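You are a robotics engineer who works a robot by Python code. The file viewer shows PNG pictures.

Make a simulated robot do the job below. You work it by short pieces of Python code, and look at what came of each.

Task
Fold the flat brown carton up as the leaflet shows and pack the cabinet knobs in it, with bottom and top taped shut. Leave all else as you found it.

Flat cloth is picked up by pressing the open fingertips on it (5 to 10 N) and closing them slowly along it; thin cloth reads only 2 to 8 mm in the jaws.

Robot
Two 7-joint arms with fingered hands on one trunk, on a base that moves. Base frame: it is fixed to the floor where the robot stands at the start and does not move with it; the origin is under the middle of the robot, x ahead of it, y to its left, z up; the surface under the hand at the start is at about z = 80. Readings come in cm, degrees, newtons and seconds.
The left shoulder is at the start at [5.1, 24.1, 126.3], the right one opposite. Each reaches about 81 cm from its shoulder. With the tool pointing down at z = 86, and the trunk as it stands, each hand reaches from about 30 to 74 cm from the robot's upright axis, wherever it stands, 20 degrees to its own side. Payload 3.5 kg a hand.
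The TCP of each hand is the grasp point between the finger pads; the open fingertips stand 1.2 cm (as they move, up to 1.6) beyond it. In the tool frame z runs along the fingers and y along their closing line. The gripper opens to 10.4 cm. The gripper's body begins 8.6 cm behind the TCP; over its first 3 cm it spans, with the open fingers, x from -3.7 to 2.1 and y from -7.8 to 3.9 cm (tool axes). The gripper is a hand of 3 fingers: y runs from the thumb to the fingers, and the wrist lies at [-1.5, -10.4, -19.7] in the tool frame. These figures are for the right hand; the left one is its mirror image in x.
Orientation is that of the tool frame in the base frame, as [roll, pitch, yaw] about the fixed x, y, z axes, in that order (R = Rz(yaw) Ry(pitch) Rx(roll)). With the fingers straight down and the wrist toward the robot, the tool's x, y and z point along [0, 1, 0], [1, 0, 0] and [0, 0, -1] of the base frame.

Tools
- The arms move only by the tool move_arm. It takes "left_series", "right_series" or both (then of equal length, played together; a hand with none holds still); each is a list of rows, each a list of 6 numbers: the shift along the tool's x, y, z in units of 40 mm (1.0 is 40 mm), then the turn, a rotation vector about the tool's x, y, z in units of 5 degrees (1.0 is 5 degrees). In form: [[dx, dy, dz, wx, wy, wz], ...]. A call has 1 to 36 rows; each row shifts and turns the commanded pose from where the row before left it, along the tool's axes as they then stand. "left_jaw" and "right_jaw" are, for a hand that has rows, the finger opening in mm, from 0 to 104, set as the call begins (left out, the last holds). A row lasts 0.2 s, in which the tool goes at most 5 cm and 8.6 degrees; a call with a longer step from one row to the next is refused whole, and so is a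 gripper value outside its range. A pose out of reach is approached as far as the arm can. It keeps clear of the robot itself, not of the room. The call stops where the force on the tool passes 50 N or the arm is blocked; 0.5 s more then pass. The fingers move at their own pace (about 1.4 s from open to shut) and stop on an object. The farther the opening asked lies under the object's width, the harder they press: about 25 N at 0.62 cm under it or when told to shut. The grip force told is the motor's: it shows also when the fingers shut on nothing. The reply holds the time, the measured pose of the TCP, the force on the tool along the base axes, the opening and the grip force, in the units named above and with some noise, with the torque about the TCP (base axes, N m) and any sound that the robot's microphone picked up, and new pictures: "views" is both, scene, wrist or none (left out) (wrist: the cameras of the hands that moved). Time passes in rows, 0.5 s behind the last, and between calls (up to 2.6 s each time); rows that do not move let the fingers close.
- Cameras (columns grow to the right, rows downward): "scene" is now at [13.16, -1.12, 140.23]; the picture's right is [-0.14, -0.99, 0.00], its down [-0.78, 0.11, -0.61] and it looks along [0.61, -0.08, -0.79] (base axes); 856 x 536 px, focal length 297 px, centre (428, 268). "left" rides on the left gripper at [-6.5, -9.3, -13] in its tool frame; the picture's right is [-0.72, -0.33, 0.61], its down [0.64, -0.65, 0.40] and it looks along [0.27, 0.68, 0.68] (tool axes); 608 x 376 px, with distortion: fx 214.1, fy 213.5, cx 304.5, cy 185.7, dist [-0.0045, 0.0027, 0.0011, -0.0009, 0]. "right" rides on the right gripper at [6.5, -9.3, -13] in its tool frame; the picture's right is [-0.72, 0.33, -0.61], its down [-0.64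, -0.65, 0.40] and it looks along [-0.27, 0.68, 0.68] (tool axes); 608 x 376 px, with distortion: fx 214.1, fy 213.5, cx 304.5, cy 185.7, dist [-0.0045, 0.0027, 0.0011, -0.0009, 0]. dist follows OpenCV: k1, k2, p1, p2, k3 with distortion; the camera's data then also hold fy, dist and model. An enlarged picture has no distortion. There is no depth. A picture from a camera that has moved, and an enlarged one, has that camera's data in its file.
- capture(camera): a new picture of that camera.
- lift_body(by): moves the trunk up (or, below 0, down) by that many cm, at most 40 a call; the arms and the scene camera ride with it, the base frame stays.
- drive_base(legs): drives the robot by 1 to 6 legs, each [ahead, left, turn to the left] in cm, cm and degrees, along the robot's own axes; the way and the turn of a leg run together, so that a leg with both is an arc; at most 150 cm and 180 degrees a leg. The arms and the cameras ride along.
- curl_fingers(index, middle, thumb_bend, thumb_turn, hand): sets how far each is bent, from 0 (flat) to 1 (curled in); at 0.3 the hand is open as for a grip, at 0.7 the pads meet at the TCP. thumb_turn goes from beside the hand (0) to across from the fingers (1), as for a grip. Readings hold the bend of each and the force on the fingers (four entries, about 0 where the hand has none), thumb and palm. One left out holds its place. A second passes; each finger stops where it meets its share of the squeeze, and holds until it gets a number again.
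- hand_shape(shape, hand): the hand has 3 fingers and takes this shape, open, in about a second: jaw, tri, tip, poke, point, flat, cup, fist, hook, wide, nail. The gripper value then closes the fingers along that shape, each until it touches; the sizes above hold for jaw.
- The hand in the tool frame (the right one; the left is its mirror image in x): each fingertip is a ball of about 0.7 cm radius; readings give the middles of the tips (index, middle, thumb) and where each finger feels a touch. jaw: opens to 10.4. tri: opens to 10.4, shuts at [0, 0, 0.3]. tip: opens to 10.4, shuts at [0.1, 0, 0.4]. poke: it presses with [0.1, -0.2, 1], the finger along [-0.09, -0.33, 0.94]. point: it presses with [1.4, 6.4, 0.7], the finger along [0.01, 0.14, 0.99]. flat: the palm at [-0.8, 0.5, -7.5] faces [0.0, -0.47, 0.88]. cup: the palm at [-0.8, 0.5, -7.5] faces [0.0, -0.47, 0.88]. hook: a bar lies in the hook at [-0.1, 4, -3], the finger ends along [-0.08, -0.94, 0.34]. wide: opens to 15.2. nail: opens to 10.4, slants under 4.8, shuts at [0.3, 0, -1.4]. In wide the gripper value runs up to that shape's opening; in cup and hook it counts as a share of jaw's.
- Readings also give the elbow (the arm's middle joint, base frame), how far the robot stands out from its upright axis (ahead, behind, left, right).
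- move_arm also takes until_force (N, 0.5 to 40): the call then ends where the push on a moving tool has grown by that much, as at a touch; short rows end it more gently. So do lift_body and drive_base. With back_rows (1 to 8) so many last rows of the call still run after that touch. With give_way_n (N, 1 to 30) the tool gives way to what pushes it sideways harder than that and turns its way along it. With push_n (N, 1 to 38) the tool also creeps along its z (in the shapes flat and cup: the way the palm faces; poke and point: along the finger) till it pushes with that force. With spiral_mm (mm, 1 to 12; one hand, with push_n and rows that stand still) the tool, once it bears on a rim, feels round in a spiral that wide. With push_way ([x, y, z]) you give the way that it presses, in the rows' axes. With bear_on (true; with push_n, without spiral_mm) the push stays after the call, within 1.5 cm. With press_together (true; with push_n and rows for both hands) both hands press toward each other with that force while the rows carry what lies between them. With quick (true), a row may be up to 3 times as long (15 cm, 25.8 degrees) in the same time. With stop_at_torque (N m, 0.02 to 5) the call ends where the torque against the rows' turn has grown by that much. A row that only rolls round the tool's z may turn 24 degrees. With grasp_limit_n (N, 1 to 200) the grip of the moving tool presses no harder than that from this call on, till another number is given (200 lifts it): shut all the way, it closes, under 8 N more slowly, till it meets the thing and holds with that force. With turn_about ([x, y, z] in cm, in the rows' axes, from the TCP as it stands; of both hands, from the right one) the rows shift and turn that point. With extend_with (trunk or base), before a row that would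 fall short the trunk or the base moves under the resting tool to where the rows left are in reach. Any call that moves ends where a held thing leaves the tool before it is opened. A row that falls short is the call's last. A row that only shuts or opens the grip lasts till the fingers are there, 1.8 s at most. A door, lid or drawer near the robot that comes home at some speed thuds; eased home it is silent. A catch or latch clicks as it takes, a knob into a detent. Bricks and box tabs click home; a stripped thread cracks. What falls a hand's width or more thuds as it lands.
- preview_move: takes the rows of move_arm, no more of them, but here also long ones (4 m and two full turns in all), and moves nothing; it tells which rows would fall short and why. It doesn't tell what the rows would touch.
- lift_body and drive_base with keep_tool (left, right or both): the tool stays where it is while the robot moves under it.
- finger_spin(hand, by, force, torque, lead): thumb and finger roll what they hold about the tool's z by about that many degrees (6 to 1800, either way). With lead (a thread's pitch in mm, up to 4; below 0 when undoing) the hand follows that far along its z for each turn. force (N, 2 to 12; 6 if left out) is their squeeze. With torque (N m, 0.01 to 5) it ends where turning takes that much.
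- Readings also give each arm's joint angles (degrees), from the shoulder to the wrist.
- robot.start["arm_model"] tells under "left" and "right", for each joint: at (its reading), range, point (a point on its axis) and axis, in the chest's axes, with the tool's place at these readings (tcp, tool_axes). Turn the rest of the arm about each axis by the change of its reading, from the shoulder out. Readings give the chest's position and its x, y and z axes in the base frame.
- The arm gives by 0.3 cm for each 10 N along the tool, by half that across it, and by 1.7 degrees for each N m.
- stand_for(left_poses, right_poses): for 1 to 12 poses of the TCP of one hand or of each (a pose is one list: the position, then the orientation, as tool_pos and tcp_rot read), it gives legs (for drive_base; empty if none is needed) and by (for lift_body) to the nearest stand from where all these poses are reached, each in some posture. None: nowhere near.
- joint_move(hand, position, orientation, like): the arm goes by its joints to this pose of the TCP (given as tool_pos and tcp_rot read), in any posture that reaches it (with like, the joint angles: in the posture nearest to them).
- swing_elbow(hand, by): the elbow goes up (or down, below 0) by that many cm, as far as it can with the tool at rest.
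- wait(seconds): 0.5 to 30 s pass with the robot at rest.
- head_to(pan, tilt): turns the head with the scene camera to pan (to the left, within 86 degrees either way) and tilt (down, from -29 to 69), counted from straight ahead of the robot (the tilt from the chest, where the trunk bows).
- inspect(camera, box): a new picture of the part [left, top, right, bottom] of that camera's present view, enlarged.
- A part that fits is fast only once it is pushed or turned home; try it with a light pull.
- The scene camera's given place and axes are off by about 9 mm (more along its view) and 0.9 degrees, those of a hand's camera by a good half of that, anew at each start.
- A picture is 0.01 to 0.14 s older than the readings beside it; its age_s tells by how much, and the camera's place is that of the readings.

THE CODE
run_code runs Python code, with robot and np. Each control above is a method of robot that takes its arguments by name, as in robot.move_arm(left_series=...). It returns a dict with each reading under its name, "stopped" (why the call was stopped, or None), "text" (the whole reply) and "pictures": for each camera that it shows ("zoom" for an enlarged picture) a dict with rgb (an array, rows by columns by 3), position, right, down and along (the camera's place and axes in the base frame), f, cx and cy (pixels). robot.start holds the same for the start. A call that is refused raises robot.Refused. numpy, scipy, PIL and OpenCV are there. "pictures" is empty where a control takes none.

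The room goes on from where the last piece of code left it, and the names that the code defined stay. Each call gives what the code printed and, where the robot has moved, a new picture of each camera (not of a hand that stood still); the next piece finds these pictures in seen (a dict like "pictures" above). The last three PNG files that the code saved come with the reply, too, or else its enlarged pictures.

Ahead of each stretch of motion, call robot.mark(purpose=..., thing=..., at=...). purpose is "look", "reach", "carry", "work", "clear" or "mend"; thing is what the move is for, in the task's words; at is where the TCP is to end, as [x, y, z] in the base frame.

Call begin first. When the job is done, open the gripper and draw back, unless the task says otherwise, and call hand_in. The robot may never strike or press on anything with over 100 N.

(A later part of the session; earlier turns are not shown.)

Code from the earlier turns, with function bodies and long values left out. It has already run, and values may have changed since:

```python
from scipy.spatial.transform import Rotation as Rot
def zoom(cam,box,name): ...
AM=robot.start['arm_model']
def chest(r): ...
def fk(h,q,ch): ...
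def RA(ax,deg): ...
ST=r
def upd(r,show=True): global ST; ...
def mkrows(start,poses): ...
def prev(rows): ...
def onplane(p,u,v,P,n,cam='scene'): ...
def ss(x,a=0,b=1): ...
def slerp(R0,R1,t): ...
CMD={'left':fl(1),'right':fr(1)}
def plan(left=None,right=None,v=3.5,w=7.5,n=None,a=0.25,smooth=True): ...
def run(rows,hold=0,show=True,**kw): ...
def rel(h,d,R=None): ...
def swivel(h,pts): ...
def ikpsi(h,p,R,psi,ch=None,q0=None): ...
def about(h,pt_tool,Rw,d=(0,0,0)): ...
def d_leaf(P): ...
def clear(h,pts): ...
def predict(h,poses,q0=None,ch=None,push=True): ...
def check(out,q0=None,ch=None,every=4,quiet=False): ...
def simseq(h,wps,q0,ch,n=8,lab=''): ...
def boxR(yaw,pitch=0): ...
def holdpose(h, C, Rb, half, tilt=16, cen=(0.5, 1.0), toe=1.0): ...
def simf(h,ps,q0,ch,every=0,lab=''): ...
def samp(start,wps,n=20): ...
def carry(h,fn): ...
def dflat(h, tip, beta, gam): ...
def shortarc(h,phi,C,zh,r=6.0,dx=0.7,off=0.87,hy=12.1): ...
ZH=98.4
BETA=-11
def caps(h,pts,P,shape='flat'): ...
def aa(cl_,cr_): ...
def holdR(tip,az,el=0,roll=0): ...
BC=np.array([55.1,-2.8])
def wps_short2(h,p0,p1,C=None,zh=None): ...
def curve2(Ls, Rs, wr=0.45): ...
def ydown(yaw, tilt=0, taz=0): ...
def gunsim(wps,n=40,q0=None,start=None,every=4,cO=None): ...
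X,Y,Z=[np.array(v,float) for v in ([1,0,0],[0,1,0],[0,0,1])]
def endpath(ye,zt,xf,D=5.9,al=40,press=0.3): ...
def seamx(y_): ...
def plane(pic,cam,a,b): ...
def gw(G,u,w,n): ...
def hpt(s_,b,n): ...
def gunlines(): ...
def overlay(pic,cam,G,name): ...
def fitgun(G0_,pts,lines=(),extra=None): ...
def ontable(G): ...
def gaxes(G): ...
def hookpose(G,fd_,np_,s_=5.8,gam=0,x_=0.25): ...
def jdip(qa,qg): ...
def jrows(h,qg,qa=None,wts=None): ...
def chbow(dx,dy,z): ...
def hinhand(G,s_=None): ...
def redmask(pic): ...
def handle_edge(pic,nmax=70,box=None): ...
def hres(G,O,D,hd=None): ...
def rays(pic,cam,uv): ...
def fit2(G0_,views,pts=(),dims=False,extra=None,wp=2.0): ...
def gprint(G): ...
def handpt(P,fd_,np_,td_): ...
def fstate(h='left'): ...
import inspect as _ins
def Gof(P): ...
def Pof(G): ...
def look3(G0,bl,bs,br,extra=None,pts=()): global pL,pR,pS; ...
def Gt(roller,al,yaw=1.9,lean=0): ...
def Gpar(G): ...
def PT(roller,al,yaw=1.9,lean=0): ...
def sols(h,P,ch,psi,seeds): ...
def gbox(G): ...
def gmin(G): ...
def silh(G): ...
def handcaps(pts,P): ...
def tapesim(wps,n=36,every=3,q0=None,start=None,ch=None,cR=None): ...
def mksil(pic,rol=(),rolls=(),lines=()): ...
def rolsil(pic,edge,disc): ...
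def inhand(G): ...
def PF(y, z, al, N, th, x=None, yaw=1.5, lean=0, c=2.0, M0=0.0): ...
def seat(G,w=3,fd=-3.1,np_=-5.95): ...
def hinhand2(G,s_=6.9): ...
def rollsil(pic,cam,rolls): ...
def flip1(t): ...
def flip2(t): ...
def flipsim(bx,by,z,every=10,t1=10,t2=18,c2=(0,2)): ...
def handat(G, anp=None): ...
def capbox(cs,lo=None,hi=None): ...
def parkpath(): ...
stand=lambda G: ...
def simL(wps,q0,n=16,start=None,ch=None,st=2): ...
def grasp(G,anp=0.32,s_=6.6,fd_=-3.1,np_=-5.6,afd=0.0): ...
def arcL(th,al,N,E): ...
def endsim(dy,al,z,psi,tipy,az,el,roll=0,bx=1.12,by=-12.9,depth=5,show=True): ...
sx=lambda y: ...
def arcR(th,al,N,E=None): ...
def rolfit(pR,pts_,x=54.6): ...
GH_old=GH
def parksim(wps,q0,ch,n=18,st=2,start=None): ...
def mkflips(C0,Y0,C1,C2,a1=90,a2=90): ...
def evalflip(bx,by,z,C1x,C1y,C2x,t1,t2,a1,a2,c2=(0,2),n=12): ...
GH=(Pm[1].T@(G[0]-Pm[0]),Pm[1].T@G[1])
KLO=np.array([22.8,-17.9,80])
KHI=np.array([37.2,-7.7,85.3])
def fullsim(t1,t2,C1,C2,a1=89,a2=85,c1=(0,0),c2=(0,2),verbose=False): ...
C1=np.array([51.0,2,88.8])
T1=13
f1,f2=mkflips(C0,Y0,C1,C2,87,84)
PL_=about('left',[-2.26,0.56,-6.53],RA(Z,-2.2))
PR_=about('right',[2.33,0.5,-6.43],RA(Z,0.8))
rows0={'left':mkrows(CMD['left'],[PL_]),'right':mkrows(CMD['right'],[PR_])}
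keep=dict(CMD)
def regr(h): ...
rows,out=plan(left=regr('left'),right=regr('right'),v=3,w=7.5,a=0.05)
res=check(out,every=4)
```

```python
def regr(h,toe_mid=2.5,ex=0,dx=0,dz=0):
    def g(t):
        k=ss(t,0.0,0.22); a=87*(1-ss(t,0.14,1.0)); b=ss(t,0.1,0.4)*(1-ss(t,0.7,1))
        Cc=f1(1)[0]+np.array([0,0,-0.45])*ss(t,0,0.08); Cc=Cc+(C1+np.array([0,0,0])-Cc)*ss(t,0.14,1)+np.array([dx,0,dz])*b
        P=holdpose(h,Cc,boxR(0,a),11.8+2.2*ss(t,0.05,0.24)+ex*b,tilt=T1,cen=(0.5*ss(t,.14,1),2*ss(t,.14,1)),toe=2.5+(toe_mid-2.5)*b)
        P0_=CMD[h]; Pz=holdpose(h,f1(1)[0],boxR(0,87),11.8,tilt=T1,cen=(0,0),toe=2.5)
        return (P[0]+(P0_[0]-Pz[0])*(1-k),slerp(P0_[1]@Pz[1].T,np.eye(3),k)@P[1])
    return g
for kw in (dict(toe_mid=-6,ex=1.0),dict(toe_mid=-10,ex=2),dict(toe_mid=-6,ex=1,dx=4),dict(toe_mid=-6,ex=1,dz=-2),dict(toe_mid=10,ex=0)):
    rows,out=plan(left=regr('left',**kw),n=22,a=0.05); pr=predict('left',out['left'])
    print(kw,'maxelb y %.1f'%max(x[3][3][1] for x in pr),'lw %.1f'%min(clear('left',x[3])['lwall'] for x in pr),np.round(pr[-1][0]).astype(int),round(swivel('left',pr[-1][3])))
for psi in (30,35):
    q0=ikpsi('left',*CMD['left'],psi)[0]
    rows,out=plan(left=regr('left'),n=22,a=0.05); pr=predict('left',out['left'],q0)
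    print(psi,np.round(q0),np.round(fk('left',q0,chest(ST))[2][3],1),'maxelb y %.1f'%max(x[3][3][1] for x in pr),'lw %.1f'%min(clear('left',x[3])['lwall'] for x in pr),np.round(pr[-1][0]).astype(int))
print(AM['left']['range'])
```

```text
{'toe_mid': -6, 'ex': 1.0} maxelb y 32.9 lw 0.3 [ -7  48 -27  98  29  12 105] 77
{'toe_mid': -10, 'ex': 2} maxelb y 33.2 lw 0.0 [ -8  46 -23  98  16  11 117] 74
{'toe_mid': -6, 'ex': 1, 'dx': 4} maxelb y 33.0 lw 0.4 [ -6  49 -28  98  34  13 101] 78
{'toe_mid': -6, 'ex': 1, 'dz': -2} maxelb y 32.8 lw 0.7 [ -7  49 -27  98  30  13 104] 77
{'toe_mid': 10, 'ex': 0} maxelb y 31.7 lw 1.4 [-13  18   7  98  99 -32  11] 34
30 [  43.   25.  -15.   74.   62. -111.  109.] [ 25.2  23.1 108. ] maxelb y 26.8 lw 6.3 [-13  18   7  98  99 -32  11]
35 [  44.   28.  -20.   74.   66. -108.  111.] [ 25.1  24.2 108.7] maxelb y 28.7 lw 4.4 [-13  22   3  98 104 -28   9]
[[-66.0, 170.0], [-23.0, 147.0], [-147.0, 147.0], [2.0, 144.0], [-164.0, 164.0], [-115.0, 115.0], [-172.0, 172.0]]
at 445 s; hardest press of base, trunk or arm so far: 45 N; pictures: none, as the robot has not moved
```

```python
rows,out=plan(left=regr('left'),right=regr('right'),n=21,a=0.05); pr=predict('left',out['left'])
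k=6; print(np.round(pr[k-1][0]),pr[k-1][3][3]); q0=ikpsi('left',*out['left'][k-1],24,None,pr[k-1][0]); print(np.round(q0[0]),q0[3][3]); dzs=q0[3][3][2]-pr[k-1][3][3][2]
pr2=predict('left',out['left'][k:],q0[0]); print('lw',min(clear('left',x[3])['lwall'] for x in pr2),np.round(pr2[-1][0]),dzs)
robot.mark(purpose='reach',thing='carton',at=[float(x) for x in np.round(out['left'][-1][0],1)])
r=run({h:x[:k] for h,x in rows.items()},show=False); print(r['left_elbow'],r['left_joint angles'],r['right_elbow'],r['stopped'])
r=upd(robot.swing_elbow(hand='left',by=float(q0[3][3][2]-r['left_elbow'][2])),False); print(r['left_elbow'],r['left_joint angles'])
res=check({h:x[k:] for h,x in out.items()},every=5)
```

```text
[ 41.  37. -26.  80.  74. -98. 110.] [ 22.64  28.39 109.68]
[  37.   24.   -6.   80.   54. -112.  103.] [ 23.02  22.91 106.01]
lw 8.539403340967542 [-12.  12.  13.  98.  93. -39.  12.] -3.6758300247950615
[22.78, 28.47, 109.88] [41.5, 37.1, -26.2, 79.6, 73.4, -97.8, 110.0] [29.29, -37.62, 108.38] None
[22.92, 23.44, 106.01] [37.1, 24.1, -6.3, 79.7, 55.1, -111.1, 103.5]
l 4 [47.6 10.3 94.5] [ 11  25   4 107  52 -86  92] psi 27 elb [ 11.7  24.  101. ] wr [ 38.2  23.6 109.9] 
l 9 [45.4 10.3 92.2] [-10  17  11 108  66 -46  51] psi 28 elb [ 1.1 20.3 99.2] wr [28.9 23.6 99.4] 
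l 14 [44.8 10.3 90.9] [-12  12  12  99  93 -39  12] psi 26 elb [ 0.1 17.9 98.7] wr [27.  23.6 93.5] 
left min clearance {'lwall': 8.5, 'leaf': 53.9, 'bwall': 24.0, 'bench': 7.3} max err 0.0 0.0
r 4 [47.6 -6.3 94.5] [ 42  18 -61 103  32 -68 150] psi 47 elb [ 25.  -43.8 105.3] wr [ 38.2 -19.6 109.9] 
r 9 [45.4 -6.3 92.2] [ 24  20 -66 104 -24 -45 161] psi 37 elb [ 16.7 -44.7 100.5] wr [ 28.9 -19.6  99.4] 
r 14 [44.8 -6.3 90.9] [  9  13 -54  94 -60 -27 171] psi 19 elb [ 10.2 -41.5  98.1] wr [ 27.  -19.6  93.5] 
right min clearance {'lwall': 51.7, 'leaf': 2.7, 'bwall': 22.0, 'bench': 7.3} max err 0.0 0.0
arm-arm 30.3
at 448 s; hardest press of base, trunk or arm so far: 45 N; pictures: scene, right, left
```

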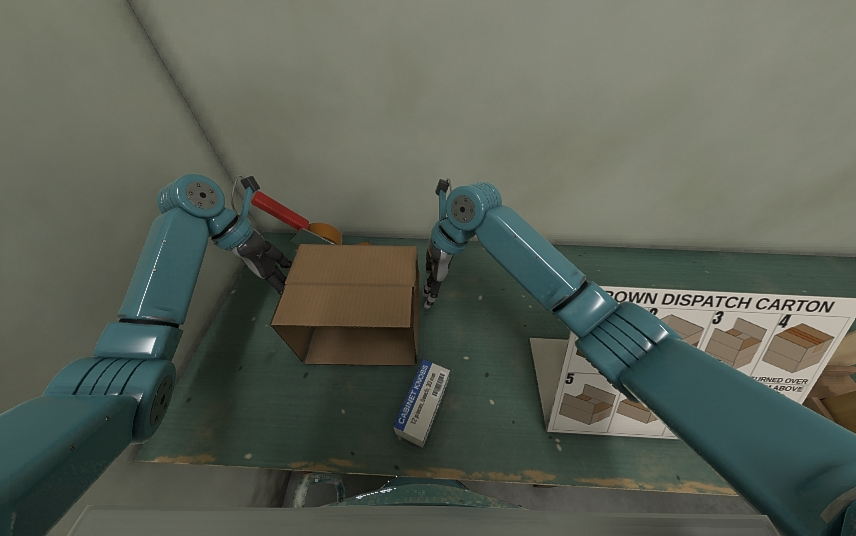

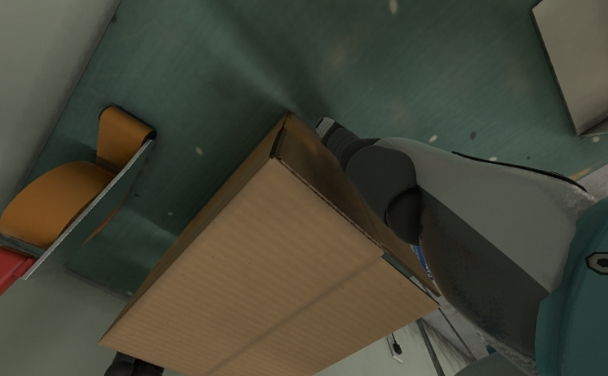

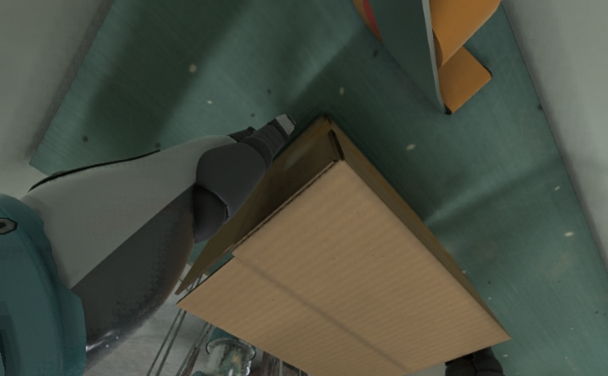

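```python
pC=zoom('scene',[250,230,470,380],'z.png')
```

```text
at 448 s; hardest press of base, trunk or arm so far: 45 N; pictures: z.png
```

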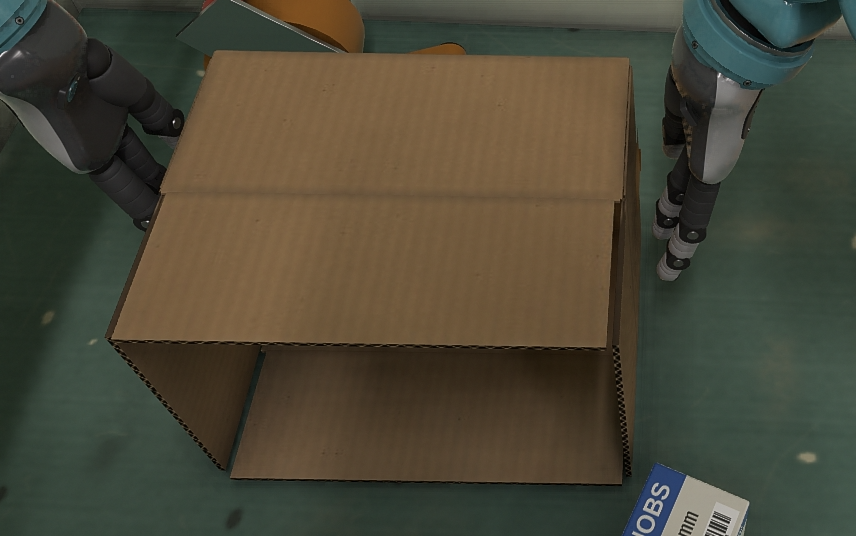

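```python
K={nm:onplane(pC,u,v,[0,0,z],Z) for nm,(u,v,z) in dict(fl=(214,51,97.5),fr=(629,58,97.5),cl=(160,193,97.5),cr=(622,200,97.5),nl=(110,339,97.5),nr=(607,348,97.5),bl=(231,478,80.3),br=(622,484,80.3),k1=(655,463,85.2),k2=(750,501,85.2)).items()}
for k_,v in K.items(): print(k_,np.round(v,2))
C1=np.r_[np.mean([K[x] for x in ('fl','fr','cl','cr')],axis=0)[:2],88.8]; print(C1)
```

```text
fl [56.29 14.25 97.5 ]
fr [ 56.42 -10.12  97.5 ]
cl [46.   14.12 97.5 ]
cr [ 46.16 -10.17  97.5 ]
nl [37.44 13.76 97.5 ]
nr [37.51 -9.85 97.5 ]
bl [37.4  13.31 80.3 ]
br [ 37.53 -10.16  80.3 ]
k1 [ 36.9  -12.16  85.2 ]
k2 [ 34.86 -17.43  85.2 ]
[51.22  2.02 88.8 ]
at 448 s; hardest press of base, trunk or arm so far: 45 N; pictures: none, as the robot has not moved
```

```python
GH_park=GH; GH=GH_old
def TW(P,C,yaw): Rz=RA(Z,yaw); return (np.array([C[0],C[1],0])+Rz@P[0],Rz@P[1])
def tapepath(C,yaw,aL=121,aR=20,zt=90.0,hl=12.2):
    f=lambda y,z,al:TW(PT([0,y,z],al,0),C,yaw)
    return [f(hl+1.25,zt-5,aL),f(hl+1.25,zt,aL),f(hl,zt+1.25,112),f(4,zt+1.25,90),f(-4,zt+1.25,62),f(-hl,zt+1.25,32),f(-hl-1.25,zt,aR+3),f(-hl-1.25,zt-5,aR)]
def tsim(C,yaw,z,psi0,by=-12.9,hold=None,psi1=None,**kw):
    ch=chbow(1.12,by,z); W=tapepath(C,yaw,**kw); q,e,ea,pts=ikpsi('left',*W[0],psi0,ch,[40,20,10,90,80,-30,70])
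    PRh=hold if hold is not None else holdR([C[0]-6,C[1]-1.5,90.3],30,8)
    qR,_,_,ptsR=ikpsi('right',*PRh,25,ch,[40,17,-71,121,-10,-71,54]); cR=caps('right',ptsR,PRh,'flat')
    print('C',C,'yaw',yaw,'z',z,'R',np.round(qR).astype(int),np.round(ptsR[3]),np.round(ptsR[5]),{k[:4]:round(float(v),1) for k,v in clear('right',ptsR).items() if v<8},capbox(cR[2:6],KLO,KHI) if 0 else '')
    for i,(a,b) in enumerate(zip([W[0]]+W[:-1],W)):
        ps=samp(a,[b],5) if i else [b]
        if psi1 is not None and i==4: q=ikpsi('left',*a,psi1,ch,q)[0]
        pr=predict('left',ps,q,ch); q,e,ea,pts=pr[-1]; hc=handcaps(pts,b); lf=min((round(min(d_leaf(c[1]),d_leaf(c[2]))-c[3],1),c[0]) for c in hc)
        print('   ',i,np.round(q).astype(int),'psi',round(swivel('left',pts)),'elb',np.round(pts[3]),'wr',np.round(pts[5]),'lw %.1f'%clear('left',pts)['lwall'],'aa %.1f %s %s'%aa(hc,cR),'leaf',lf if lf[0]<9 else '','ERR %.1f'%e if e>.15 else '')
tsim((55,2),8,118,5,psi1=55); tsim((55,2),0,118,5,psi1=55)
```

```text
C (55, 2) yaw 8 z 118 R [ 29   7 -67 117 -16 -74  43] [ 20. -38.  90.] [ 27. -13. 100.] {'leaf': 3.2, 'benc': 2.9} 
    0 [ 11  10  29 109  94 -33  59] psi 9 elb [12. 18. 88.] wr [35. 30. 98.] lw 2.9 aa 11.8 roller fing leaf  
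    1 [ 11  18  26 115  82 -28  79] psi 16 elb [12. 22. 90.] wr [ 35.  30. 103.] lw 2.9 aa 10.8 roller fing leaf  
    2 [ 15  17  21 122  62 -33  90] psi 14 elb [14. 21. 90.] wr [ 36.  26. 107.] lw 6.4 aa 9.7 roller fing leaf  
    3 [ 26   7  -4 128  19 -47  98] psi 8 elb [20. 15. 90.] wr [ 38.  11. 111.] lw 18.0 aa 2.6 roller fing leaf  
    4 [ 63  18 -61 112 -11 -66 136] psi 54 elb [ 33.  18. 102.] wr [ 41.  -7. 112.] lw 14.3 aa 2.8 roller fing leaf  
    5 [ 77 -13 -81  69  -6 -68 127] psi 67 elb [ 35.   2. 107.] wr [ 43. -25. 108.] lw 22.9 aa 5.4 fore hand leaf (np.float64(5.4), 'cam') 
    6 [ 76 -22 -86  51  -5 -63 123] psi 69 elb [ 33.  -3. 108.] wr [ 44. -29. 105.] lw 22.9 aa 3.1 fore wr leaf (np.float64(3.3), 'wr') 
    7 [ 71 -23 -90  36  -9 -56 127] psi 72 elb [ 32.  -3. 105.] wr [ 46. -26.  98.] lw 22.9 aa 0.2 fore hand leaf (np.float64(2.8), 'cam') ERR 6.6
C (55, 2) yaw 0 z 118 R [ 29   7 -67 117 -16 -74  43] [ 20. -38.  90.] [ 27. -13. 100.] {'leaf': 3.2, 'benc': 2.9} 
    0 [ 20  12  30  98  99 -44  55] psi 5 elb [16. 19. 90.] wr [40. 32. 98.] lw 0.3 aa 12.7 roller fing leaf  
    1 [ 21  17  27 104  92 -40  69] psi 9 elb [17. 21. 91.] wr [ 40.  32. 103.] lw 0.3 aa 11.8 roller fing leaf  
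    2 [ 22  19  21 111  79 -39  77] psi 13 elb [18. 22. 91.] wr [ 40.  29. 107.] lw 3.8 aa 10.6 roller fing leaf  
    3 [ 28   9   0 125  36 -47  88] psi 9 elb [21. 16. 91.] wr [ 40.  14. 111.] lw 16.9 aa 3.3 roller fing leaf  
    4 [ 60  21 -59 116  -5 -60 131] psi 53 elb [ 32.  20. 101.] wr [ 40.  -5. 112.] lw 12.5 aa 2.1 roller fing leaf  
    5 [ 74  -7 -82  83  -5 -69 123] psi 66 elb [ 35.   4. 106.] wr [ 40. -23. 108.] lw 22.9 aa 4.3 fore hand leaf (np.float64(3.8), 'cam') 
    6 [ 73 -15 -87  70  -5 -67 120] psi 68 elb [ 34.   1. 106.] wr [ 40. -27. 105.] lw 22.9 aa 2.2 fore hand leaf (np.float64(-1.8), 'cam') 
    7 [ 68 -18 -91  59 -10 -62 123] psi 68 elb [ 32.  -1. 104.] wr [ 40. -28.  99.] lw 22.9 aa -1.2 fore hand leaf (np.float64(-2.0), 'cam')
at 448 s; hardest press of base, trunk or arm so far: 45 N; pictures: none, as the robot has not moved
```

```python
def mkf2(C2,yaw,a2=84):
    def f2(t):
        a=a2*ss(t,0.1,0.88); C=C1+np.array([-2.0,0,0])*ss(t,0.1,0.4)*(1-ss(t,0.55,0.95))+(C2-C1)*ss(t,0.55,0.95); r_=np.radians(a)
        need=80+8.8*np.cos(r_)+5.0*np.sin(r_)
        return np.array([C[0],C[1],need+1.5*min(ss(t,0,0.14),1-ss(t,0.88,1))]),boxR(yaw*ss(t,0.55,0.92),a)
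    return f2
restL,restR=out['left'][k:],out['right'][k:]
qe={h:predict(h,ps)[-1][0] for h,ps in (('left',restL),('right',restR))}
for C2_,yw in (((53,2.3),5),((55.5,2.3),5)):
    f2=mkf2(np.array([*C2_,85.]),yw)
    for h in ('left','right'):
        ps=[holdpose(h,*f2(t),11.8,tilt=T1,cen=(0.5,2),toe=2.5) for t in np.linspace(0,1,30)]
        simf(h,ps,qe[h],None,every=10)
```

```text
l [44.2  8.1 94.9] [-13  18   8 117  59 -45  61] psi 29 elb [-0.2 20.8 99.7] wr [ 27.7  21.4 102. ]
     l [49.3  8.2 96.1] [  26   25   -4   98   54 -101  105] psi 26 elb [ 18.5  23.6 103.3] wr [ 44.5  21.4 113.5]
     l [53.9  8.5 92.3] [  43   20  -11   65   52 -104  104] psi 24 elb [ 25.6  21.1 107.2] wr [ 53.5  21.8 110.3] {'benc': 7.3} 
     r [44.2 -4.1 94.9] [ 21  16 -64 107 -23 -50 154] psi 30 elb [ 15.8 -42.6  99.7] wr [ 27.7 -17.4 102.1]
     r [49.5 -4.1 96.1] [ 51  10 -58  87  52 -77 145] psi 46 elb [ 29.  -39.7 108.3] wr [ 45.2 -17.4 113.5]
     r [55.  -3.7 92.3] [ 70  -7 -68  30  85 -74 116] psi 60 elb [ 33.2 -30.6 116.4] wr [ 56.8 -16.8 110.3] {'leaf': 3.2, 'benc': 7.3} 
     l [44.2  8.1 94.9] [-13  18   8 117  59 -45  61] psi 29 elb [-0.2 20.8 99.7] wr [ 27.7  21.4 102. ]
     l [49.7  8.2 96.1] [  27   25   -5   96   54 -101  105] psi 26 elb [ 18.9  23.5 103.4] wr [ 44.9  21.4 113.5]
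     l [56.4  8.5 92.3] [  49   19  -13   54   51 -101  100] psi 23 elb [ 28.   20.2 109.4] wr [ 56.   21.8 110.3] {'benc': 7.3} 
     r [44.2 -4.1 94.9] [ 21  16 -64 107 -23 -50 154] psi 30 elb [ 15.8 -42.6  99.7] wr [ 27.7 -17.4 102.1]
     r [49.9 -4.1 96.1] [ 52  10 -57  86  52 -76 144] psi 46 elb [ 29.2 -39.5 108.5] wr [ 45.6 -17.4 113.5]
     r [57.5 -3.7 92.3] [ 74 -16 -67  10  87 -74 104] psi -120 elb [ 32.8 -26.3 118.8] wr [ 57.8 -17.1 110.2] {'leaf': 3.2, 'benc': 7.3} ERR 1.8 0.6
at 448 s; hardest press of base, trunk or arm so far: 45 N; pictures: none, as the robot has not moved
```

```python
C2=np.array([52.5,2.3,85.]); f2=mkf2(C2,4)
fin={h:[holdpose(h,*f2(0),x,tilt=T1,cen=(0.5,2),toe=2.5) for x in (13.2,12.5,12.1,11.8,11.7)] for h in ('left','right')}
rows={h:mkrows(CMD[h],out[h][k:]+fin[h]) for h in fin}
r=run(rows,hold=2)
```

```text
t 453.1 stopped: None
  L [45.2, 8.44, 90.9] [-115.6, 76.9, -179.4] F [0.2, 3.9, 0.7] M [-0.05, 0.0, 0.2] gap 0.0 grip 0.0 ff [1.5, 0.0, 0.0, 0.0, 2.8, 0.0] 
     q [-12.5, 15.1, 5.6, 99.4, 94.0, -30.7, 13.4] elb [-0.25, 19.04, 99.33]
  R [45.24, -4.26, 90.78] [-115.9, -77.0, -0.2] F [0.4, -3.7, 0.3] M [-0.04, -0.04, -0.23] gap 0.0 grip 0.0 ff [0.9, 2.0, 0.0, 0.0, 0.6, 0.0] 
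     q [1.8, 1.1, -41.1, 89.7, -58.3, -16.3, 155.3] elb [6.65, -35.5, 97.75]
  chest [3.69, -12.92, 128.04] [0.9972, 0.0037, -0.0752] out [53.6, 24.0, 39.8, 30.6] base [1.12, -12.91, 0.0]
  >> left_mean force: [-0.42, 4.76, 0.15]
  >> left_touch: [[-1.22, 9.39, -2.08], -, [-3.15, 3.05, -5.42]]
  >> right_mean force: [-0.16, -4.6, 0.43]
  >> right_touch: [[1.22, 9.5, -2.0], [-1.07, 10.47, -1.6], [2.18, 0.53, -6.35]]
  >> left joints allow a turn about the tool's z of: [100.0, 0.0]
  >> right joints allow a turn about the tool's z of: [160.0, 0.0]
  >> hardest press of base, trunk or arm so far: 45 N
  >> stops so far: 1
at 453 s; hardest press of base, trunk or arm so far: 45 N; pictures: scene, right, left
```

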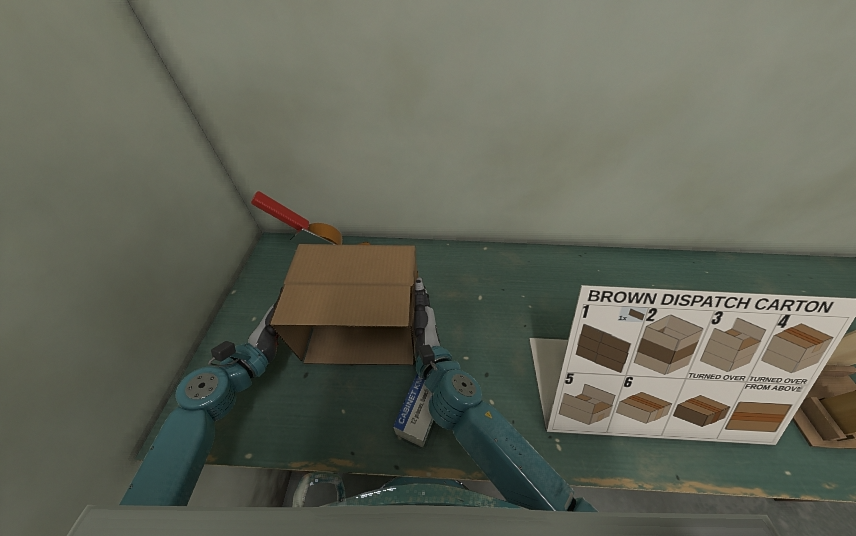

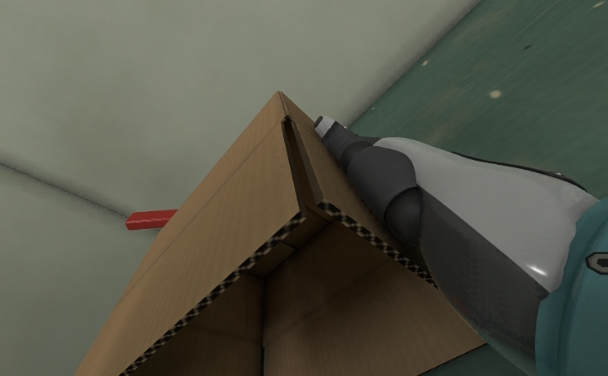

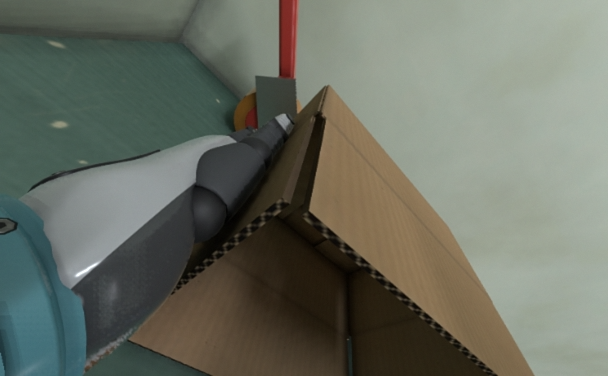

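```python
PL_=rel('left',[0,-0.13,0]); PR_=rel('right',[0,0.13,0])
rows0={'left':mkrows(CMD['left'],[PL_]),'right':mkrows(CMD['right'],[PR_])}
keep=dict(CMD); CMD['left']=PL_; CMD['right']=PR_
rows,out=plan(left=carry('left',f2),right=carry('right',f2),n=31,a=0.15); res=check(out,every=5)
CMD.update(keep); rows={h:rows0[h]+rows[h] for h in rows}
o=robot.preview_move(left_series=rows['left'],right_series=rows['right']); print(o['text'])
ok='every row is in reach' in o['text'] and min(clear('left',x[3])['lwall'] for x in res['left'])>4 and min(clear('right',x[3])['leaf'] for x in res['right'])>2
if ok:
    robot.mark(purpose='carry',thing='carton',at=[float(x) for x in np.round(out['left'][-1][0],1)])
    r=run(rows)
```

```text
l 4 [45.   7.9 92.4] [-13  17   4 103  90 -29  19] psi 30 elb [-0.4 20.  99.5] wr [27.2 21.2 95. ] 
l 9 [44.2  7.9 94.8] [-14  22   5 116  60 -40  62] psi 34 elb [ -0.4  22.5 100.4] wr [ 27.5  21.2 101.5] 
l 14 [45.9  7.9 97.1] [  4  27   3 118  51 -76  94] psi 31 elb [  8.1  24.8 101. ] wr [ 34.1  21.2 110.6] 
l 19 [49.4  8.  96. ] [ 27  27  -8  96  56 -99 107] psi 29 elb [ 18.8  24.4 104.1] wr [ 44.9  21.2 113.4] 
l 24 [53.   8.2 93.9] [  42   22  -13   70   56 -105  107] psi 27 elb [ 25.   22.1 107.4] wr [ 52.7  21.5 111.9] 
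l 29 [53.5  8.3 92.3] [  43   22  -14   65   55 -103  104] psi 27 elb [ 25.5  21.7 107.6] wr [ 53.3  21.6 110.3] 
l 30 [53.5  8.3 92.3] [  43   22  -14   65   55 -103  104] psi 27 elb [ 25.5  21.7 107.6] wr [ 53.3  21.6 110.3] 
left min clearance {'lwall': 7.8, 'leaf': 51.6, 'bwall': 18.7, 'bench': 7.3} max err 0.0 0.0
r 4 [45.  -3.9 92.4] [ 11  10 -56  93 -56 -30 167] psi 17 elb [ 11.1 -39.8  98.2] wr [ 27.2 -17.1  95. ] 
r 9 [44.2 -3.9 94.8] [ 20  15 -63 106 -25 -48 154] psi 29 elb [ 15.3 -42.2  99.6] wr [ 27.5 -17.1 101.6] 
r 14 [45.9 -3.9 97.1] [ 34  12 -57 108  15 -71 146] psi 35 elb [ 21.8 -40.9 102.5] wr [ 34.1 -17.1 110.6] 
r 19 [49.6 -3.8 96. ] [ 52   9 -58  85  53 -76 145] psi 47 elb [ 29.2 -39.4 108.8] wr [ 45.5 -17.2 113.5] 
r 24 [53.7 -3.5 93.9] [ 68   0 -70  46  84 -73 127] psi 62 elb [ 33.3 -34.  115.6] wr [ 55.  -16.8 111.9] 
r 29 [54.4 -3.5 92.3] [ 69  -5 -69  36  85 -73 120] psi 61 elb [ 33.1 -31.7 115.9] wr [ 56.  -16.7 110.3] 
r 30 [54.4 -3.5 92.3] [ 69  -5 -69  36  85 -73 120] psi 61 elb [ 33.1 -31.7 115.9] wr [ 56.  -16.7 110.3] 
right min clearance {'lwall': 48.5, 'leaf': 3.4, 'bwall': 14.3, 'bench': 7.3} max err 0.0 0.0
arm-arm 26.3
every row is in reach
left fingertips at the last pose, as now bent (base frame): [[53.4, 15.0, 84.6], [51.0, 15.0, 83.9], [56.7, 15.4, 88.7]]
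right fingertips at the last pose, as now bent (base frame): [[55.2, -10.0, 84.5], [52.8, -10.2, 83.7], [58.6, -10.0, 88.7]]
t 460.0 stopped: None
  L [53.47, 8.79, 92.16] [-116.7, -7.2, -175.8] F [-0.1, 7.3, -0.2] M [0.38, -0.01, 0.03] gap 0.0 grip 0.1 ff [2.7, 2.5, 0.0, 0.0, 1.6, 0.0] 
     q [43.3, 21.8, -14.1, 65.3, 53.8, -103.0, 104.4] elb [25.57, 21.7, 107.78]
  R [54.53, -4.06, 91.95] [-116.9, 7.1, 4.3] F [2.3, -6.8, -0.2] M [-0.52, 0.04, 0.1] gap 9.59 grip 0.1 ff [1.5, 4.9, 0.0, 0.1, 0.3, 0.0] 
     q [64.7, -7.4, -53.6, 34.5, 68.1, -78.5, 118.0] elb [32.41, -30.55, 114.62]
  chest [3.72, -12.92, 128.01] [0.9971, 0.0036, -0.0756] out [64.4, 24.0, 41.1, 30.0] base [1.12, -12.91, 0.0]
  >> left_touch: [[-1.19, 9.49, -1.92], [1.11, 10.41, -1.46], [-3.51, 3.33, -5.09]]
  >> right_touch: [[1.12, 9.21, -1.97], [-1.17, 10.26, -1.48], -]
  >> left joints allow a turn about the tool's z of: [140.0, -30.0]
  >> right joints allow a turn about the tool's z of: [0.0, -90.0]
  >> hardest press of base, trunk or arm so far: 45 N
  >> stops so far: 1
at 460 s; hardest press of base, trunk or arm so far: 45 N; pictures: scene, right, left
```

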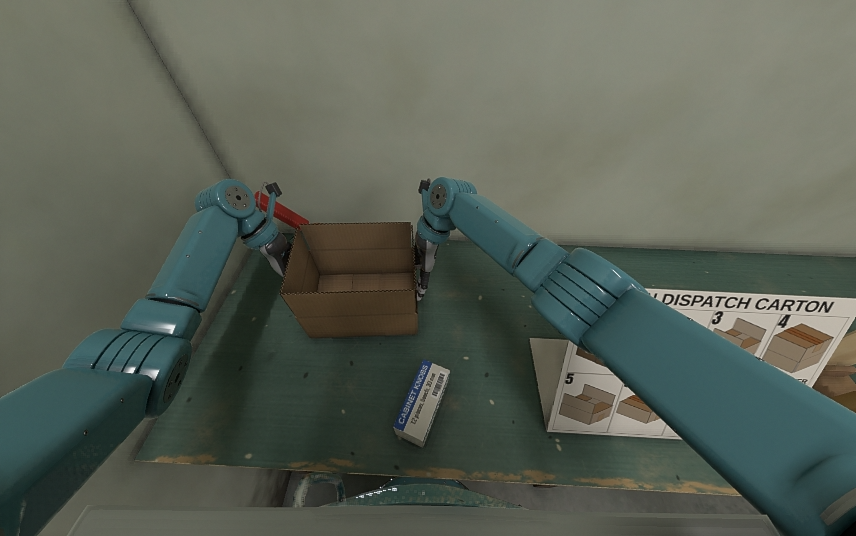

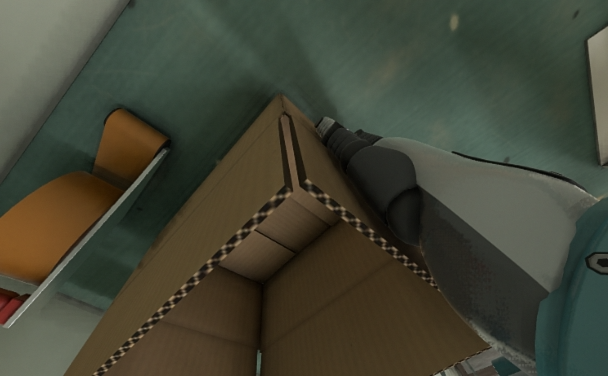

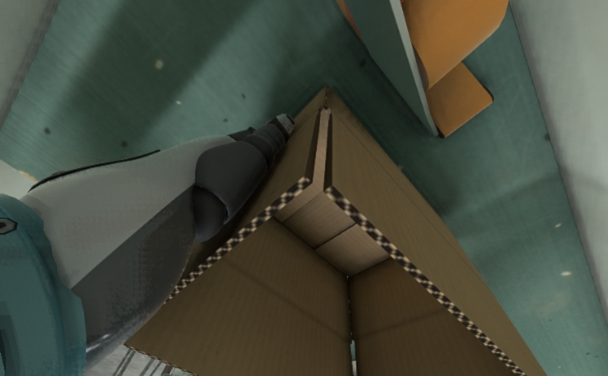

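```python
pK=zoom('scene',[370,350,480,455],'z.png')
```

```text
at 460 s; hardest press of base, trunk or arm so far: 45 N; pictures: z.png
```

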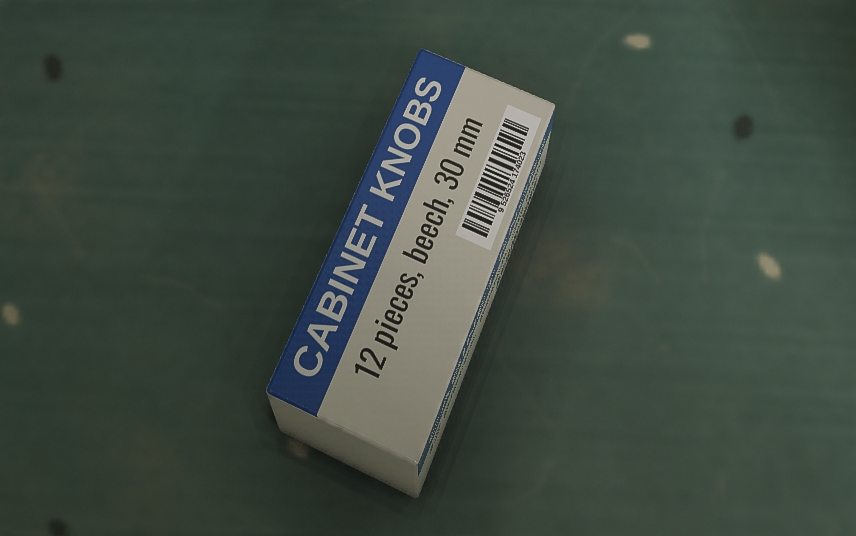

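```python
KK=np.array([onplane(pK,u,v,[0,0,85.25],Z) for u,v in ((421,48),(556,103),(418,464),(266,391))]); print(np.round(KK,2),np.round(onplane(pK,418,499,[0,0,80],Z),2))
KC=KK.mean(0); d_=KK[0]+KK[1]-KK[2]-KK[3]; KA=np.degrees(np.arctan2(d_[1],d_[0])); print(KC,KA,np.linalg.norm(d_)/2,np.linalg.norm(KK[0]+KK[3]-KK[1]-KK[2])/2)
def kpose(c,az,z,tx=10,ty=4):
    R=ydown(az+90); R=R@Rot.from_rotvec(np.radians([tx,0,0])).as_matrix()@Rot.from_rotvec(np.radians([0,ty,0])).as_matrix()
    return (np.array([c[0],c[1],z]),R)
for tx,ty in ((10,4),(-10,4),(10,-4)):
    P=kpose([0,0],0,0,tx,ty); print(tx,ty,'wrist',np.round(P[1]@np.array([-1.5,-10.4,-19.7]),1),'cam',np.round(P[1]@np.array([6.5,-9.3,-13]),1))
```

```text
[[ 36.93 -12.18  85.25]
 [ 34.86 -17.43  85.25]
 [ 22.62 -12.45  85.25]
 [ 24.71  -7.19  85.25]] [ 22.34 -12.46  80.  ]
[ 29.78 -12.31  85.25] -22.18124176738025 13.21040764998248 5.652585804774843
10 4 wrist [ 2.9 -6.8 21.1] cam [-5.6 -6.8 14.8]
-10 4 wrist [  2.9 -13.6  17.4] cam [ -5.6 -11.5  11.6]
10 -4 wrist [ 0.1 -6.8 21.3] cam [-7.4 -7.  13.9]
at 460 s; hardest press of base, trunk or arm so far: 45 N; pictures: none, as the robot has not moved
```

```python
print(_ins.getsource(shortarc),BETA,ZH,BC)
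ey=RA(Z,4)@Y
Pk=kpose(KC,KA,83.7); Pk1=kpose(KC,KA,92.5)
Lw=[rel('left',[0,0,-0.7]),rel('left',2.2*ey+[0,0,-0.5]),rel('left',2.8*ey+[-1,0,5]),dflat('left',[51,17.3,96.5],BETA,6)]
Rw=[rel('right',[0,0,-0.7]),rel('right',-2.2*ey+[0,0,-0.5]),(CMD['right'][0]-4.5*ey+[-6,0,3],slerp(CMD['right'][1],Pk1[1],0.2)),Pk1]
F=curve2(Lw,Rw); rows,out=plan(left=F['left'],right=F['right'],v=3.2,a=0.12); res=check(out,every=3)
BLO=np.array([43,-10.6,80]); BHI=np.array([62,15.2,98.7])
print([capbox(caps('right',x[3],P)) for x,P in zip(res['right'],out['right'])])
Pin=kpose([52.5,2.3],4,84.5)
q=simseq('right',[Pk1,Pk,kpose(KC,KA,95),kpose([38,-8],-10,104.5),kpose([52.5,2.3],4,104),Pin],res['right'][-1][0],None)
```

```text
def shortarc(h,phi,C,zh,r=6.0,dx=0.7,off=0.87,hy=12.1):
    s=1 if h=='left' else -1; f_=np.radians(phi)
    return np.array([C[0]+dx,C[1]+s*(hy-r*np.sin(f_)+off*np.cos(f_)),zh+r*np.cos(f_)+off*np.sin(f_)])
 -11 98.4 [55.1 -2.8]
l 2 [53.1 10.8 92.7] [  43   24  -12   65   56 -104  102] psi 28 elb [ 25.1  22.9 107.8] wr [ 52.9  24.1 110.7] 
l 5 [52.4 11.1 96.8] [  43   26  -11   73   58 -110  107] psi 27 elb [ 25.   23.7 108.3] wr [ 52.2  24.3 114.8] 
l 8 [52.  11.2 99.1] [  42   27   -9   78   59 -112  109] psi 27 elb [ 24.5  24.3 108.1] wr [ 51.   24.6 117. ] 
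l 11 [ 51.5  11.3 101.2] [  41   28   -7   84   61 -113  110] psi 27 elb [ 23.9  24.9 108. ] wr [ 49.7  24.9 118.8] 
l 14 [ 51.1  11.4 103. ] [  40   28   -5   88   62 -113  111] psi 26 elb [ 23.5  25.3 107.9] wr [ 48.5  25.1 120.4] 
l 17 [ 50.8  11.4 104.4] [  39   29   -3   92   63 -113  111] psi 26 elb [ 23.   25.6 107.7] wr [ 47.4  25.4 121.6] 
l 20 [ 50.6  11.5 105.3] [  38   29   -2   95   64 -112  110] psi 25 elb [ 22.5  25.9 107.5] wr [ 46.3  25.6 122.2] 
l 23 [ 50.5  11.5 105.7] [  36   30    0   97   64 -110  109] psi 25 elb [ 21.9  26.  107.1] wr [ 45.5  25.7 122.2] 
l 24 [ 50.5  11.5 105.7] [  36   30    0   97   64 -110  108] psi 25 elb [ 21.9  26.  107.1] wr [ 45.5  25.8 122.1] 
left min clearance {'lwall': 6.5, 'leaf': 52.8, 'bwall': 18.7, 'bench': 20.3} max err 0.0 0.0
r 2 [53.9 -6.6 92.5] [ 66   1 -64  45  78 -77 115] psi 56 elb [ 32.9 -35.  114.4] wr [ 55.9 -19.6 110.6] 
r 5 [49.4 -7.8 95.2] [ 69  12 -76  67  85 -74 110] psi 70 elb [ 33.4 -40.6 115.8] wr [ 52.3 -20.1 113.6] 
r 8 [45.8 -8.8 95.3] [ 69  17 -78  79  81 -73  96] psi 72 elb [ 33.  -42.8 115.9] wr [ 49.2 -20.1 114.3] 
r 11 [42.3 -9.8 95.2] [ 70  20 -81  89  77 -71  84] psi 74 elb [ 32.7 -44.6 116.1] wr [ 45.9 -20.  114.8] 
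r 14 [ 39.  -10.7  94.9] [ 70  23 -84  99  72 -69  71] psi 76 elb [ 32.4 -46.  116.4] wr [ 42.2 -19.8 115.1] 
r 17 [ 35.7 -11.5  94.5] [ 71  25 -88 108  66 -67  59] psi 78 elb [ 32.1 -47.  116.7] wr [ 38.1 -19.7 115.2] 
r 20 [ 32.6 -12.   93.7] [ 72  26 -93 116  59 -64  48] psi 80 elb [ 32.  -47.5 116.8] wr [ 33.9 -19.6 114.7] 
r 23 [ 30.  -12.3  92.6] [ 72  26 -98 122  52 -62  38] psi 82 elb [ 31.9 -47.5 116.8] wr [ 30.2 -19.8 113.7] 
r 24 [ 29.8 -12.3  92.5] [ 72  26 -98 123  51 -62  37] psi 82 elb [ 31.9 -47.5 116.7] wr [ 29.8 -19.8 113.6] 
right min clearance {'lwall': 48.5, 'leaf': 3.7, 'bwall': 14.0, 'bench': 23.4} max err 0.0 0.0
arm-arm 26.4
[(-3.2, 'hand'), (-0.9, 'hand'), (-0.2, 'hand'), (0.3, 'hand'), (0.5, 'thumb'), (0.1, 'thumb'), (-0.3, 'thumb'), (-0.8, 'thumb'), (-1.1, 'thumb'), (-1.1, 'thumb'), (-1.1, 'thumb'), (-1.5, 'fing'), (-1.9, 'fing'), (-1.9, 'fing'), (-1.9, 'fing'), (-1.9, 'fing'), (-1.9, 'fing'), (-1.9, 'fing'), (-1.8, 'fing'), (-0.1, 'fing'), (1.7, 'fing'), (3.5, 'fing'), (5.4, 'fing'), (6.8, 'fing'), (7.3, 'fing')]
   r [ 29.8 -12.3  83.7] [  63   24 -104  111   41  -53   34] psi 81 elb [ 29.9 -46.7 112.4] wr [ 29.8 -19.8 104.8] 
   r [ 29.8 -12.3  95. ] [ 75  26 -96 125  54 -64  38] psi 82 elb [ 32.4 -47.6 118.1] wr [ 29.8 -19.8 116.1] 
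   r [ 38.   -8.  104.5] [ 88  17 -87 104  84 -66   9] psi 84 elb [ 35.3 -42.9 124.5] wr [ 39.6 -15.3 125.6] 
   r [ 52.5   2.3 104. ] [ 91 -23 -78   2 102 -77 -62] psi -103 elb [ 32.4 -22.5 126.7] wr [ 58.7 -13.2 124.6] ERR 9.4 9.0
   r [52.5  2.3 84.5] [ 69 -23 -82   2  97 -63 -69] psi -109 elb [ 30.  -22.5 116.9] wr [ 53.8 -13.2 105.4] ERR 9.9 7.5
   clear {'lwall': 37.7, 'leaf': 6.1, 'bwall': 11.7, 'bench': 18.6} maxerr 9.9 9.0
at 460 s; hardest press of base, trunk or arm so far: 45 N; pictures: none, as the robot has not moved
```

```python
def TWs(ps,C,yaw): return [TW(P,C,yaw) for P in ps]
def short_w(h,p0,p1,zh=89.7): return wps_short2(h,p0,p1,C=np.array([0,0.]),zh=zh)
for Cc,zz in (((52.5,2.3),118),((51,-0.5),119),((50,-2),120)):
    ch=chbow(1.12,-12.9,zz); print('C',Cc,'z',zz)
    q0=ikpsi('right',*Pk1,40,ch,[40,20,-60,125,30,-80,30]); print('  pre',np.round(q0[0]),np.round(q0[3][3]))
    q=simseq('right',[Pk1,Pk,kpose(KC,KA,95),kpose([37,-9],-12,104),kpose(Cc,4,103.5),kpose(Cc,4,84.5)],q0[0],ch,n=6)
    for h in ('left','right'):
        ps=TWs(short_w(h,0,156),Cc,4); q0=ikpsi(h,*ps[0],20 if h=='left' else 50,ch,[40,25,-10,90,60,-105,110]); print('  ',h,'start',np.round(q0[0]),'err %.1f'%q0[1])
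        simf(h,ps,q0[0],ch,every=5)
```

```text
C (52.5, 2.3) z 118
  pre [  49.   13.  -56.  134.   50. -106.   23.] [ 29. -42.  96.]
   r [ 29.8 -12.3  83.7] [ 39  20 -64 128  39 -91  15] psi 41 elb [ 24.4 -44.8  93.4] wr [ 29.8 -19.8 104.8] 
   r [ 29.8 -12.3  95. ] [  52   11  -54  135   54 -110   26] psi 39 elb [ 30.1 -40.3  97. ] wr [ 29.8 -19.8 116.1] 
   r [ 37.  -9. 104.] [ 81  10 -57 112  79 -96  17] psi 58 elb [ 37.4 -39.9 110.1] wr [ 38.4 -16.3 125.1] 
   r [ 52.5   2.3 103.5] [103 -23 -71  20  97 -84 -47] psi 73 elb [ 34.8 -22.7 120.7] wr [ 56.9  -6.1 124.7] ERR 2.0 2.0
   r [52.5  2.3 84.5] [ 84 -23 -76   3  94 -69 -64] psi -110 elb [ 34.2 -22.6 111.6] wr [ 59.5 -13.  104.7] ERR 10.2 9.2
   clear {'lwall': 36.2, 'leaf': -2.6, 'bwall': 10.9, 'bench': 6.6} maxerr 10.2 9.2
   left start [  52.   34.  -10.  106.   71. -115.  129.] err 0.0
     l [ 52.5   4.7 102.7] [  53   31  -15  108   68 -113  134] psi 32 elb [ 28.6  26.1 100.9] wr [ 46.6  17.1 120.4]
     l [52.7  2.1 98.2] [  48   29  -18  108   63 -107  133] psi 34 elb [27.3 24.9 98.7] wr [ 46.8  14.6 115.8]
     l [52.6  4.  92.9] [  42   31  -20  107   58 -103  128] psi 37 elb [25.1 26.  97.4] wr [ 46.8  15.1 111.4] {'lwal': 4.4} 
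   right start [ 76.   7. -52.  89.  66. -93. 151.] err 0.0
     r [ 52.8  -0.1 102.7] [ 87   7 -69  84  75 -80 156] psi 67 elb [ 38.  -37.8 112.6] wr [ 48.7 -13.2 120.4]
     r [52.7  2.5 98.2] [ 89   4 -81  80  79 -68 158] psi 78 elb [ 38.2 -36.5 113.3] wr [ 48.6 -10.6 115.8]
     r [52.8  0.6 92.9] [ 86   6 -85  79  75 -67 157] psi 80 elb [ 37.8 -37.  111.5] wr [ 48.6 -11.2 111.4] {'leaf': -1.9} 
C (51, -0.5) z 119
  pre [  47.   14.  -57.  133.   49. -104.   22.] [ 28. -42.  97.]
   r [ 29.8 -12.3  83.7] [ 38  20 -64 127  38 -90  14] psi 41 elb [ 23.8 -44.9  94.2] wr [ 29.8 -19.8 104.8] 
   r [ 29.8 -12.3  95. ] [  50   12  -54  134   52 -108   24] psi 39 elb [ 29.3 -40.7  97.6] wr [ 29.8 -19.8 116.1] 
   r [ 37.  -9. 104.] [ 78  10 -57 112  77 -97  15] psi 56 elb [ 36.8 -39.8 109.9] wr [ 38.4 -16.3 125.1] 
   r [ 51.   -0.5 103.5] [ 98 -11 -74  47  98 -82 -35] psi 75 elb [ 37.1 -28.6 119.5] wr [ 54.4  -7.2 124.6] 
   r [51.  -0.5 84.5] [ 79 -14 -82  38  91 -66 -47] psi 72 elb [ 35.2 -27.1 109.8] wr [ 54.4  -7.2 105.6] 
   clear {'lwall': 39.0, 'leaf': -1.9, 'bwall': 16.3, 'bench': 7.4} maxerr 0.0 0.0
   left start [  49.   31.  -11.  111.   69. -115.  133.] err 0.0
     l [ 51.    1.9 102.7] [  50   28  -17  112   66 -113  137] psi 32 elb [ 28.2  24.7 100.7] wr [ 45.1  14.3 120.4]
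     l [51.2 -0.7 98.2] [  45   26  -21  111   60 -107  136] psi 33 elb [26.8 23.6 98.5] wr [ 45.3  11.8 115.8]
     l [51.1  1.2 92.9] [  40   29  -23  110   55 -102  131] psi 36 elb [24.5 24.8 97.3] wr [ 45.3  12.3 111.4] {'lwal': 5.6} 
   right start [ 73.  13. -51.  96.  67. -94. 152.] err 0.0
     r [ 51.3  -2.9 102.7] [ 79  10 -62  92  70 -86 156] psi 59 elb [ 36.8 -39.8 110. ] wr [ 47.2 -16.  120.4]
     r [51.2 -0.3 98.2] [ 86  10 -80  88  76 -69 160] psi 76 elb [ 37.6 -39.6 112.9] wr [ 47.1 -13.4 115.8]
     r [51.3 -2.2 92.9] [ 83  11 -84  87  73 -68 159] psi 78 elb [ 37.1 -40.1 111.2] wr [ 47.1 -14.  111.4] {'leaf': -1.5} 
C (50, -2) z 120
  pre [  45.   15.  -57.  133.   47. -103.   20.] [ 27. -42.  97.]
   r [ 29.8 -12.3  83.7] [ 37  21 -64 125  37 -88  13] psi 41 elb [ 23.1 -45.1  94.9] wr [ 29.8 -19.8 104.8] 
   r [ 29.8 -12.3  95. ] [  48   13  -55  134   51 -107   23] psi 39 elb [ 28.5 -41.2  98.1] wr [ 29.8 -19.8 116.1] 
   r [ 37.  -9. 104.] [ 76  10 -57 112  75 -97  14] psi 55 elb [ 36.3 -39.8 110. ] wr [ 38.4 -16.3 125.1] 
   r [ 50.   -2.  103.5] [ 95  -6 -74  56  96 -81 -31] psi 74 elb [ 37.4 -31.1 119.2] wr [ 53.4  -8.7 124.6] 
   r [50.  -2.  84.5] [ 77  -8 -82  47  89 -66 -43] psi 72 elb [ 35.4 -29.7 109.6] wr [ 53.4  -8.7 105.6] 
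   clear {'lwall': 40.6, 'leaf': -1.2, 'bwall': 17.2, 'bench': 8.1} maxerr 0.0 0.0
   left start [  47.   30.  -11.  114.   67. -115.  135.] err 0.0
     l [ 50.    0.4 102.7] [  48   26  -17  114   63 -113  139] psi 31 elb [ 27.6  23.7 100.6] wr [ 44.1  12.8 120.4]
     l [50.2 -2.2 98.2] [  43   24  -22  113   57 -106  137] psi 32 elb [26.1 22.6 98.5] wr [ 44.3  10.3 115.8]
     l [50.1 -0.3 92.9] [  38   27  -24  111   53 -102  132] psi 35 elb [23.8 23.9 97.5] wr [ 44.3  10.8 111.4] {'lwal': 6.5} 
   right start [ 70.  15. -51. 100.  67. -94. 152.] err 0.0
     r [ 50.3  -4.4 102.7] [ 72  11 -56  96  65 -91 155] psi 52 elb [ 35.5 -40.2 108.1] wr [ 46.2 -17.5 120.4]
     r [50.2 -1.8 98.2] [ 77  12 -71  92  69 -76 158] psi 66 elb [ 36.2 -40.4 110. ] wr [ 46.1 -14.9 115.8]
     r [50.3 -3.7 92.9] [ 75  14 -77  91  66 -74 157] psi 69 elb [ 35.6 -41.3 108.8] wr [ 46.1 -15.5 111.4] {'leaf': -0.9}
at 460 s; hardest press of base, trunk or arm so far: 45 N; pictures: none, as the robot has not moved
```

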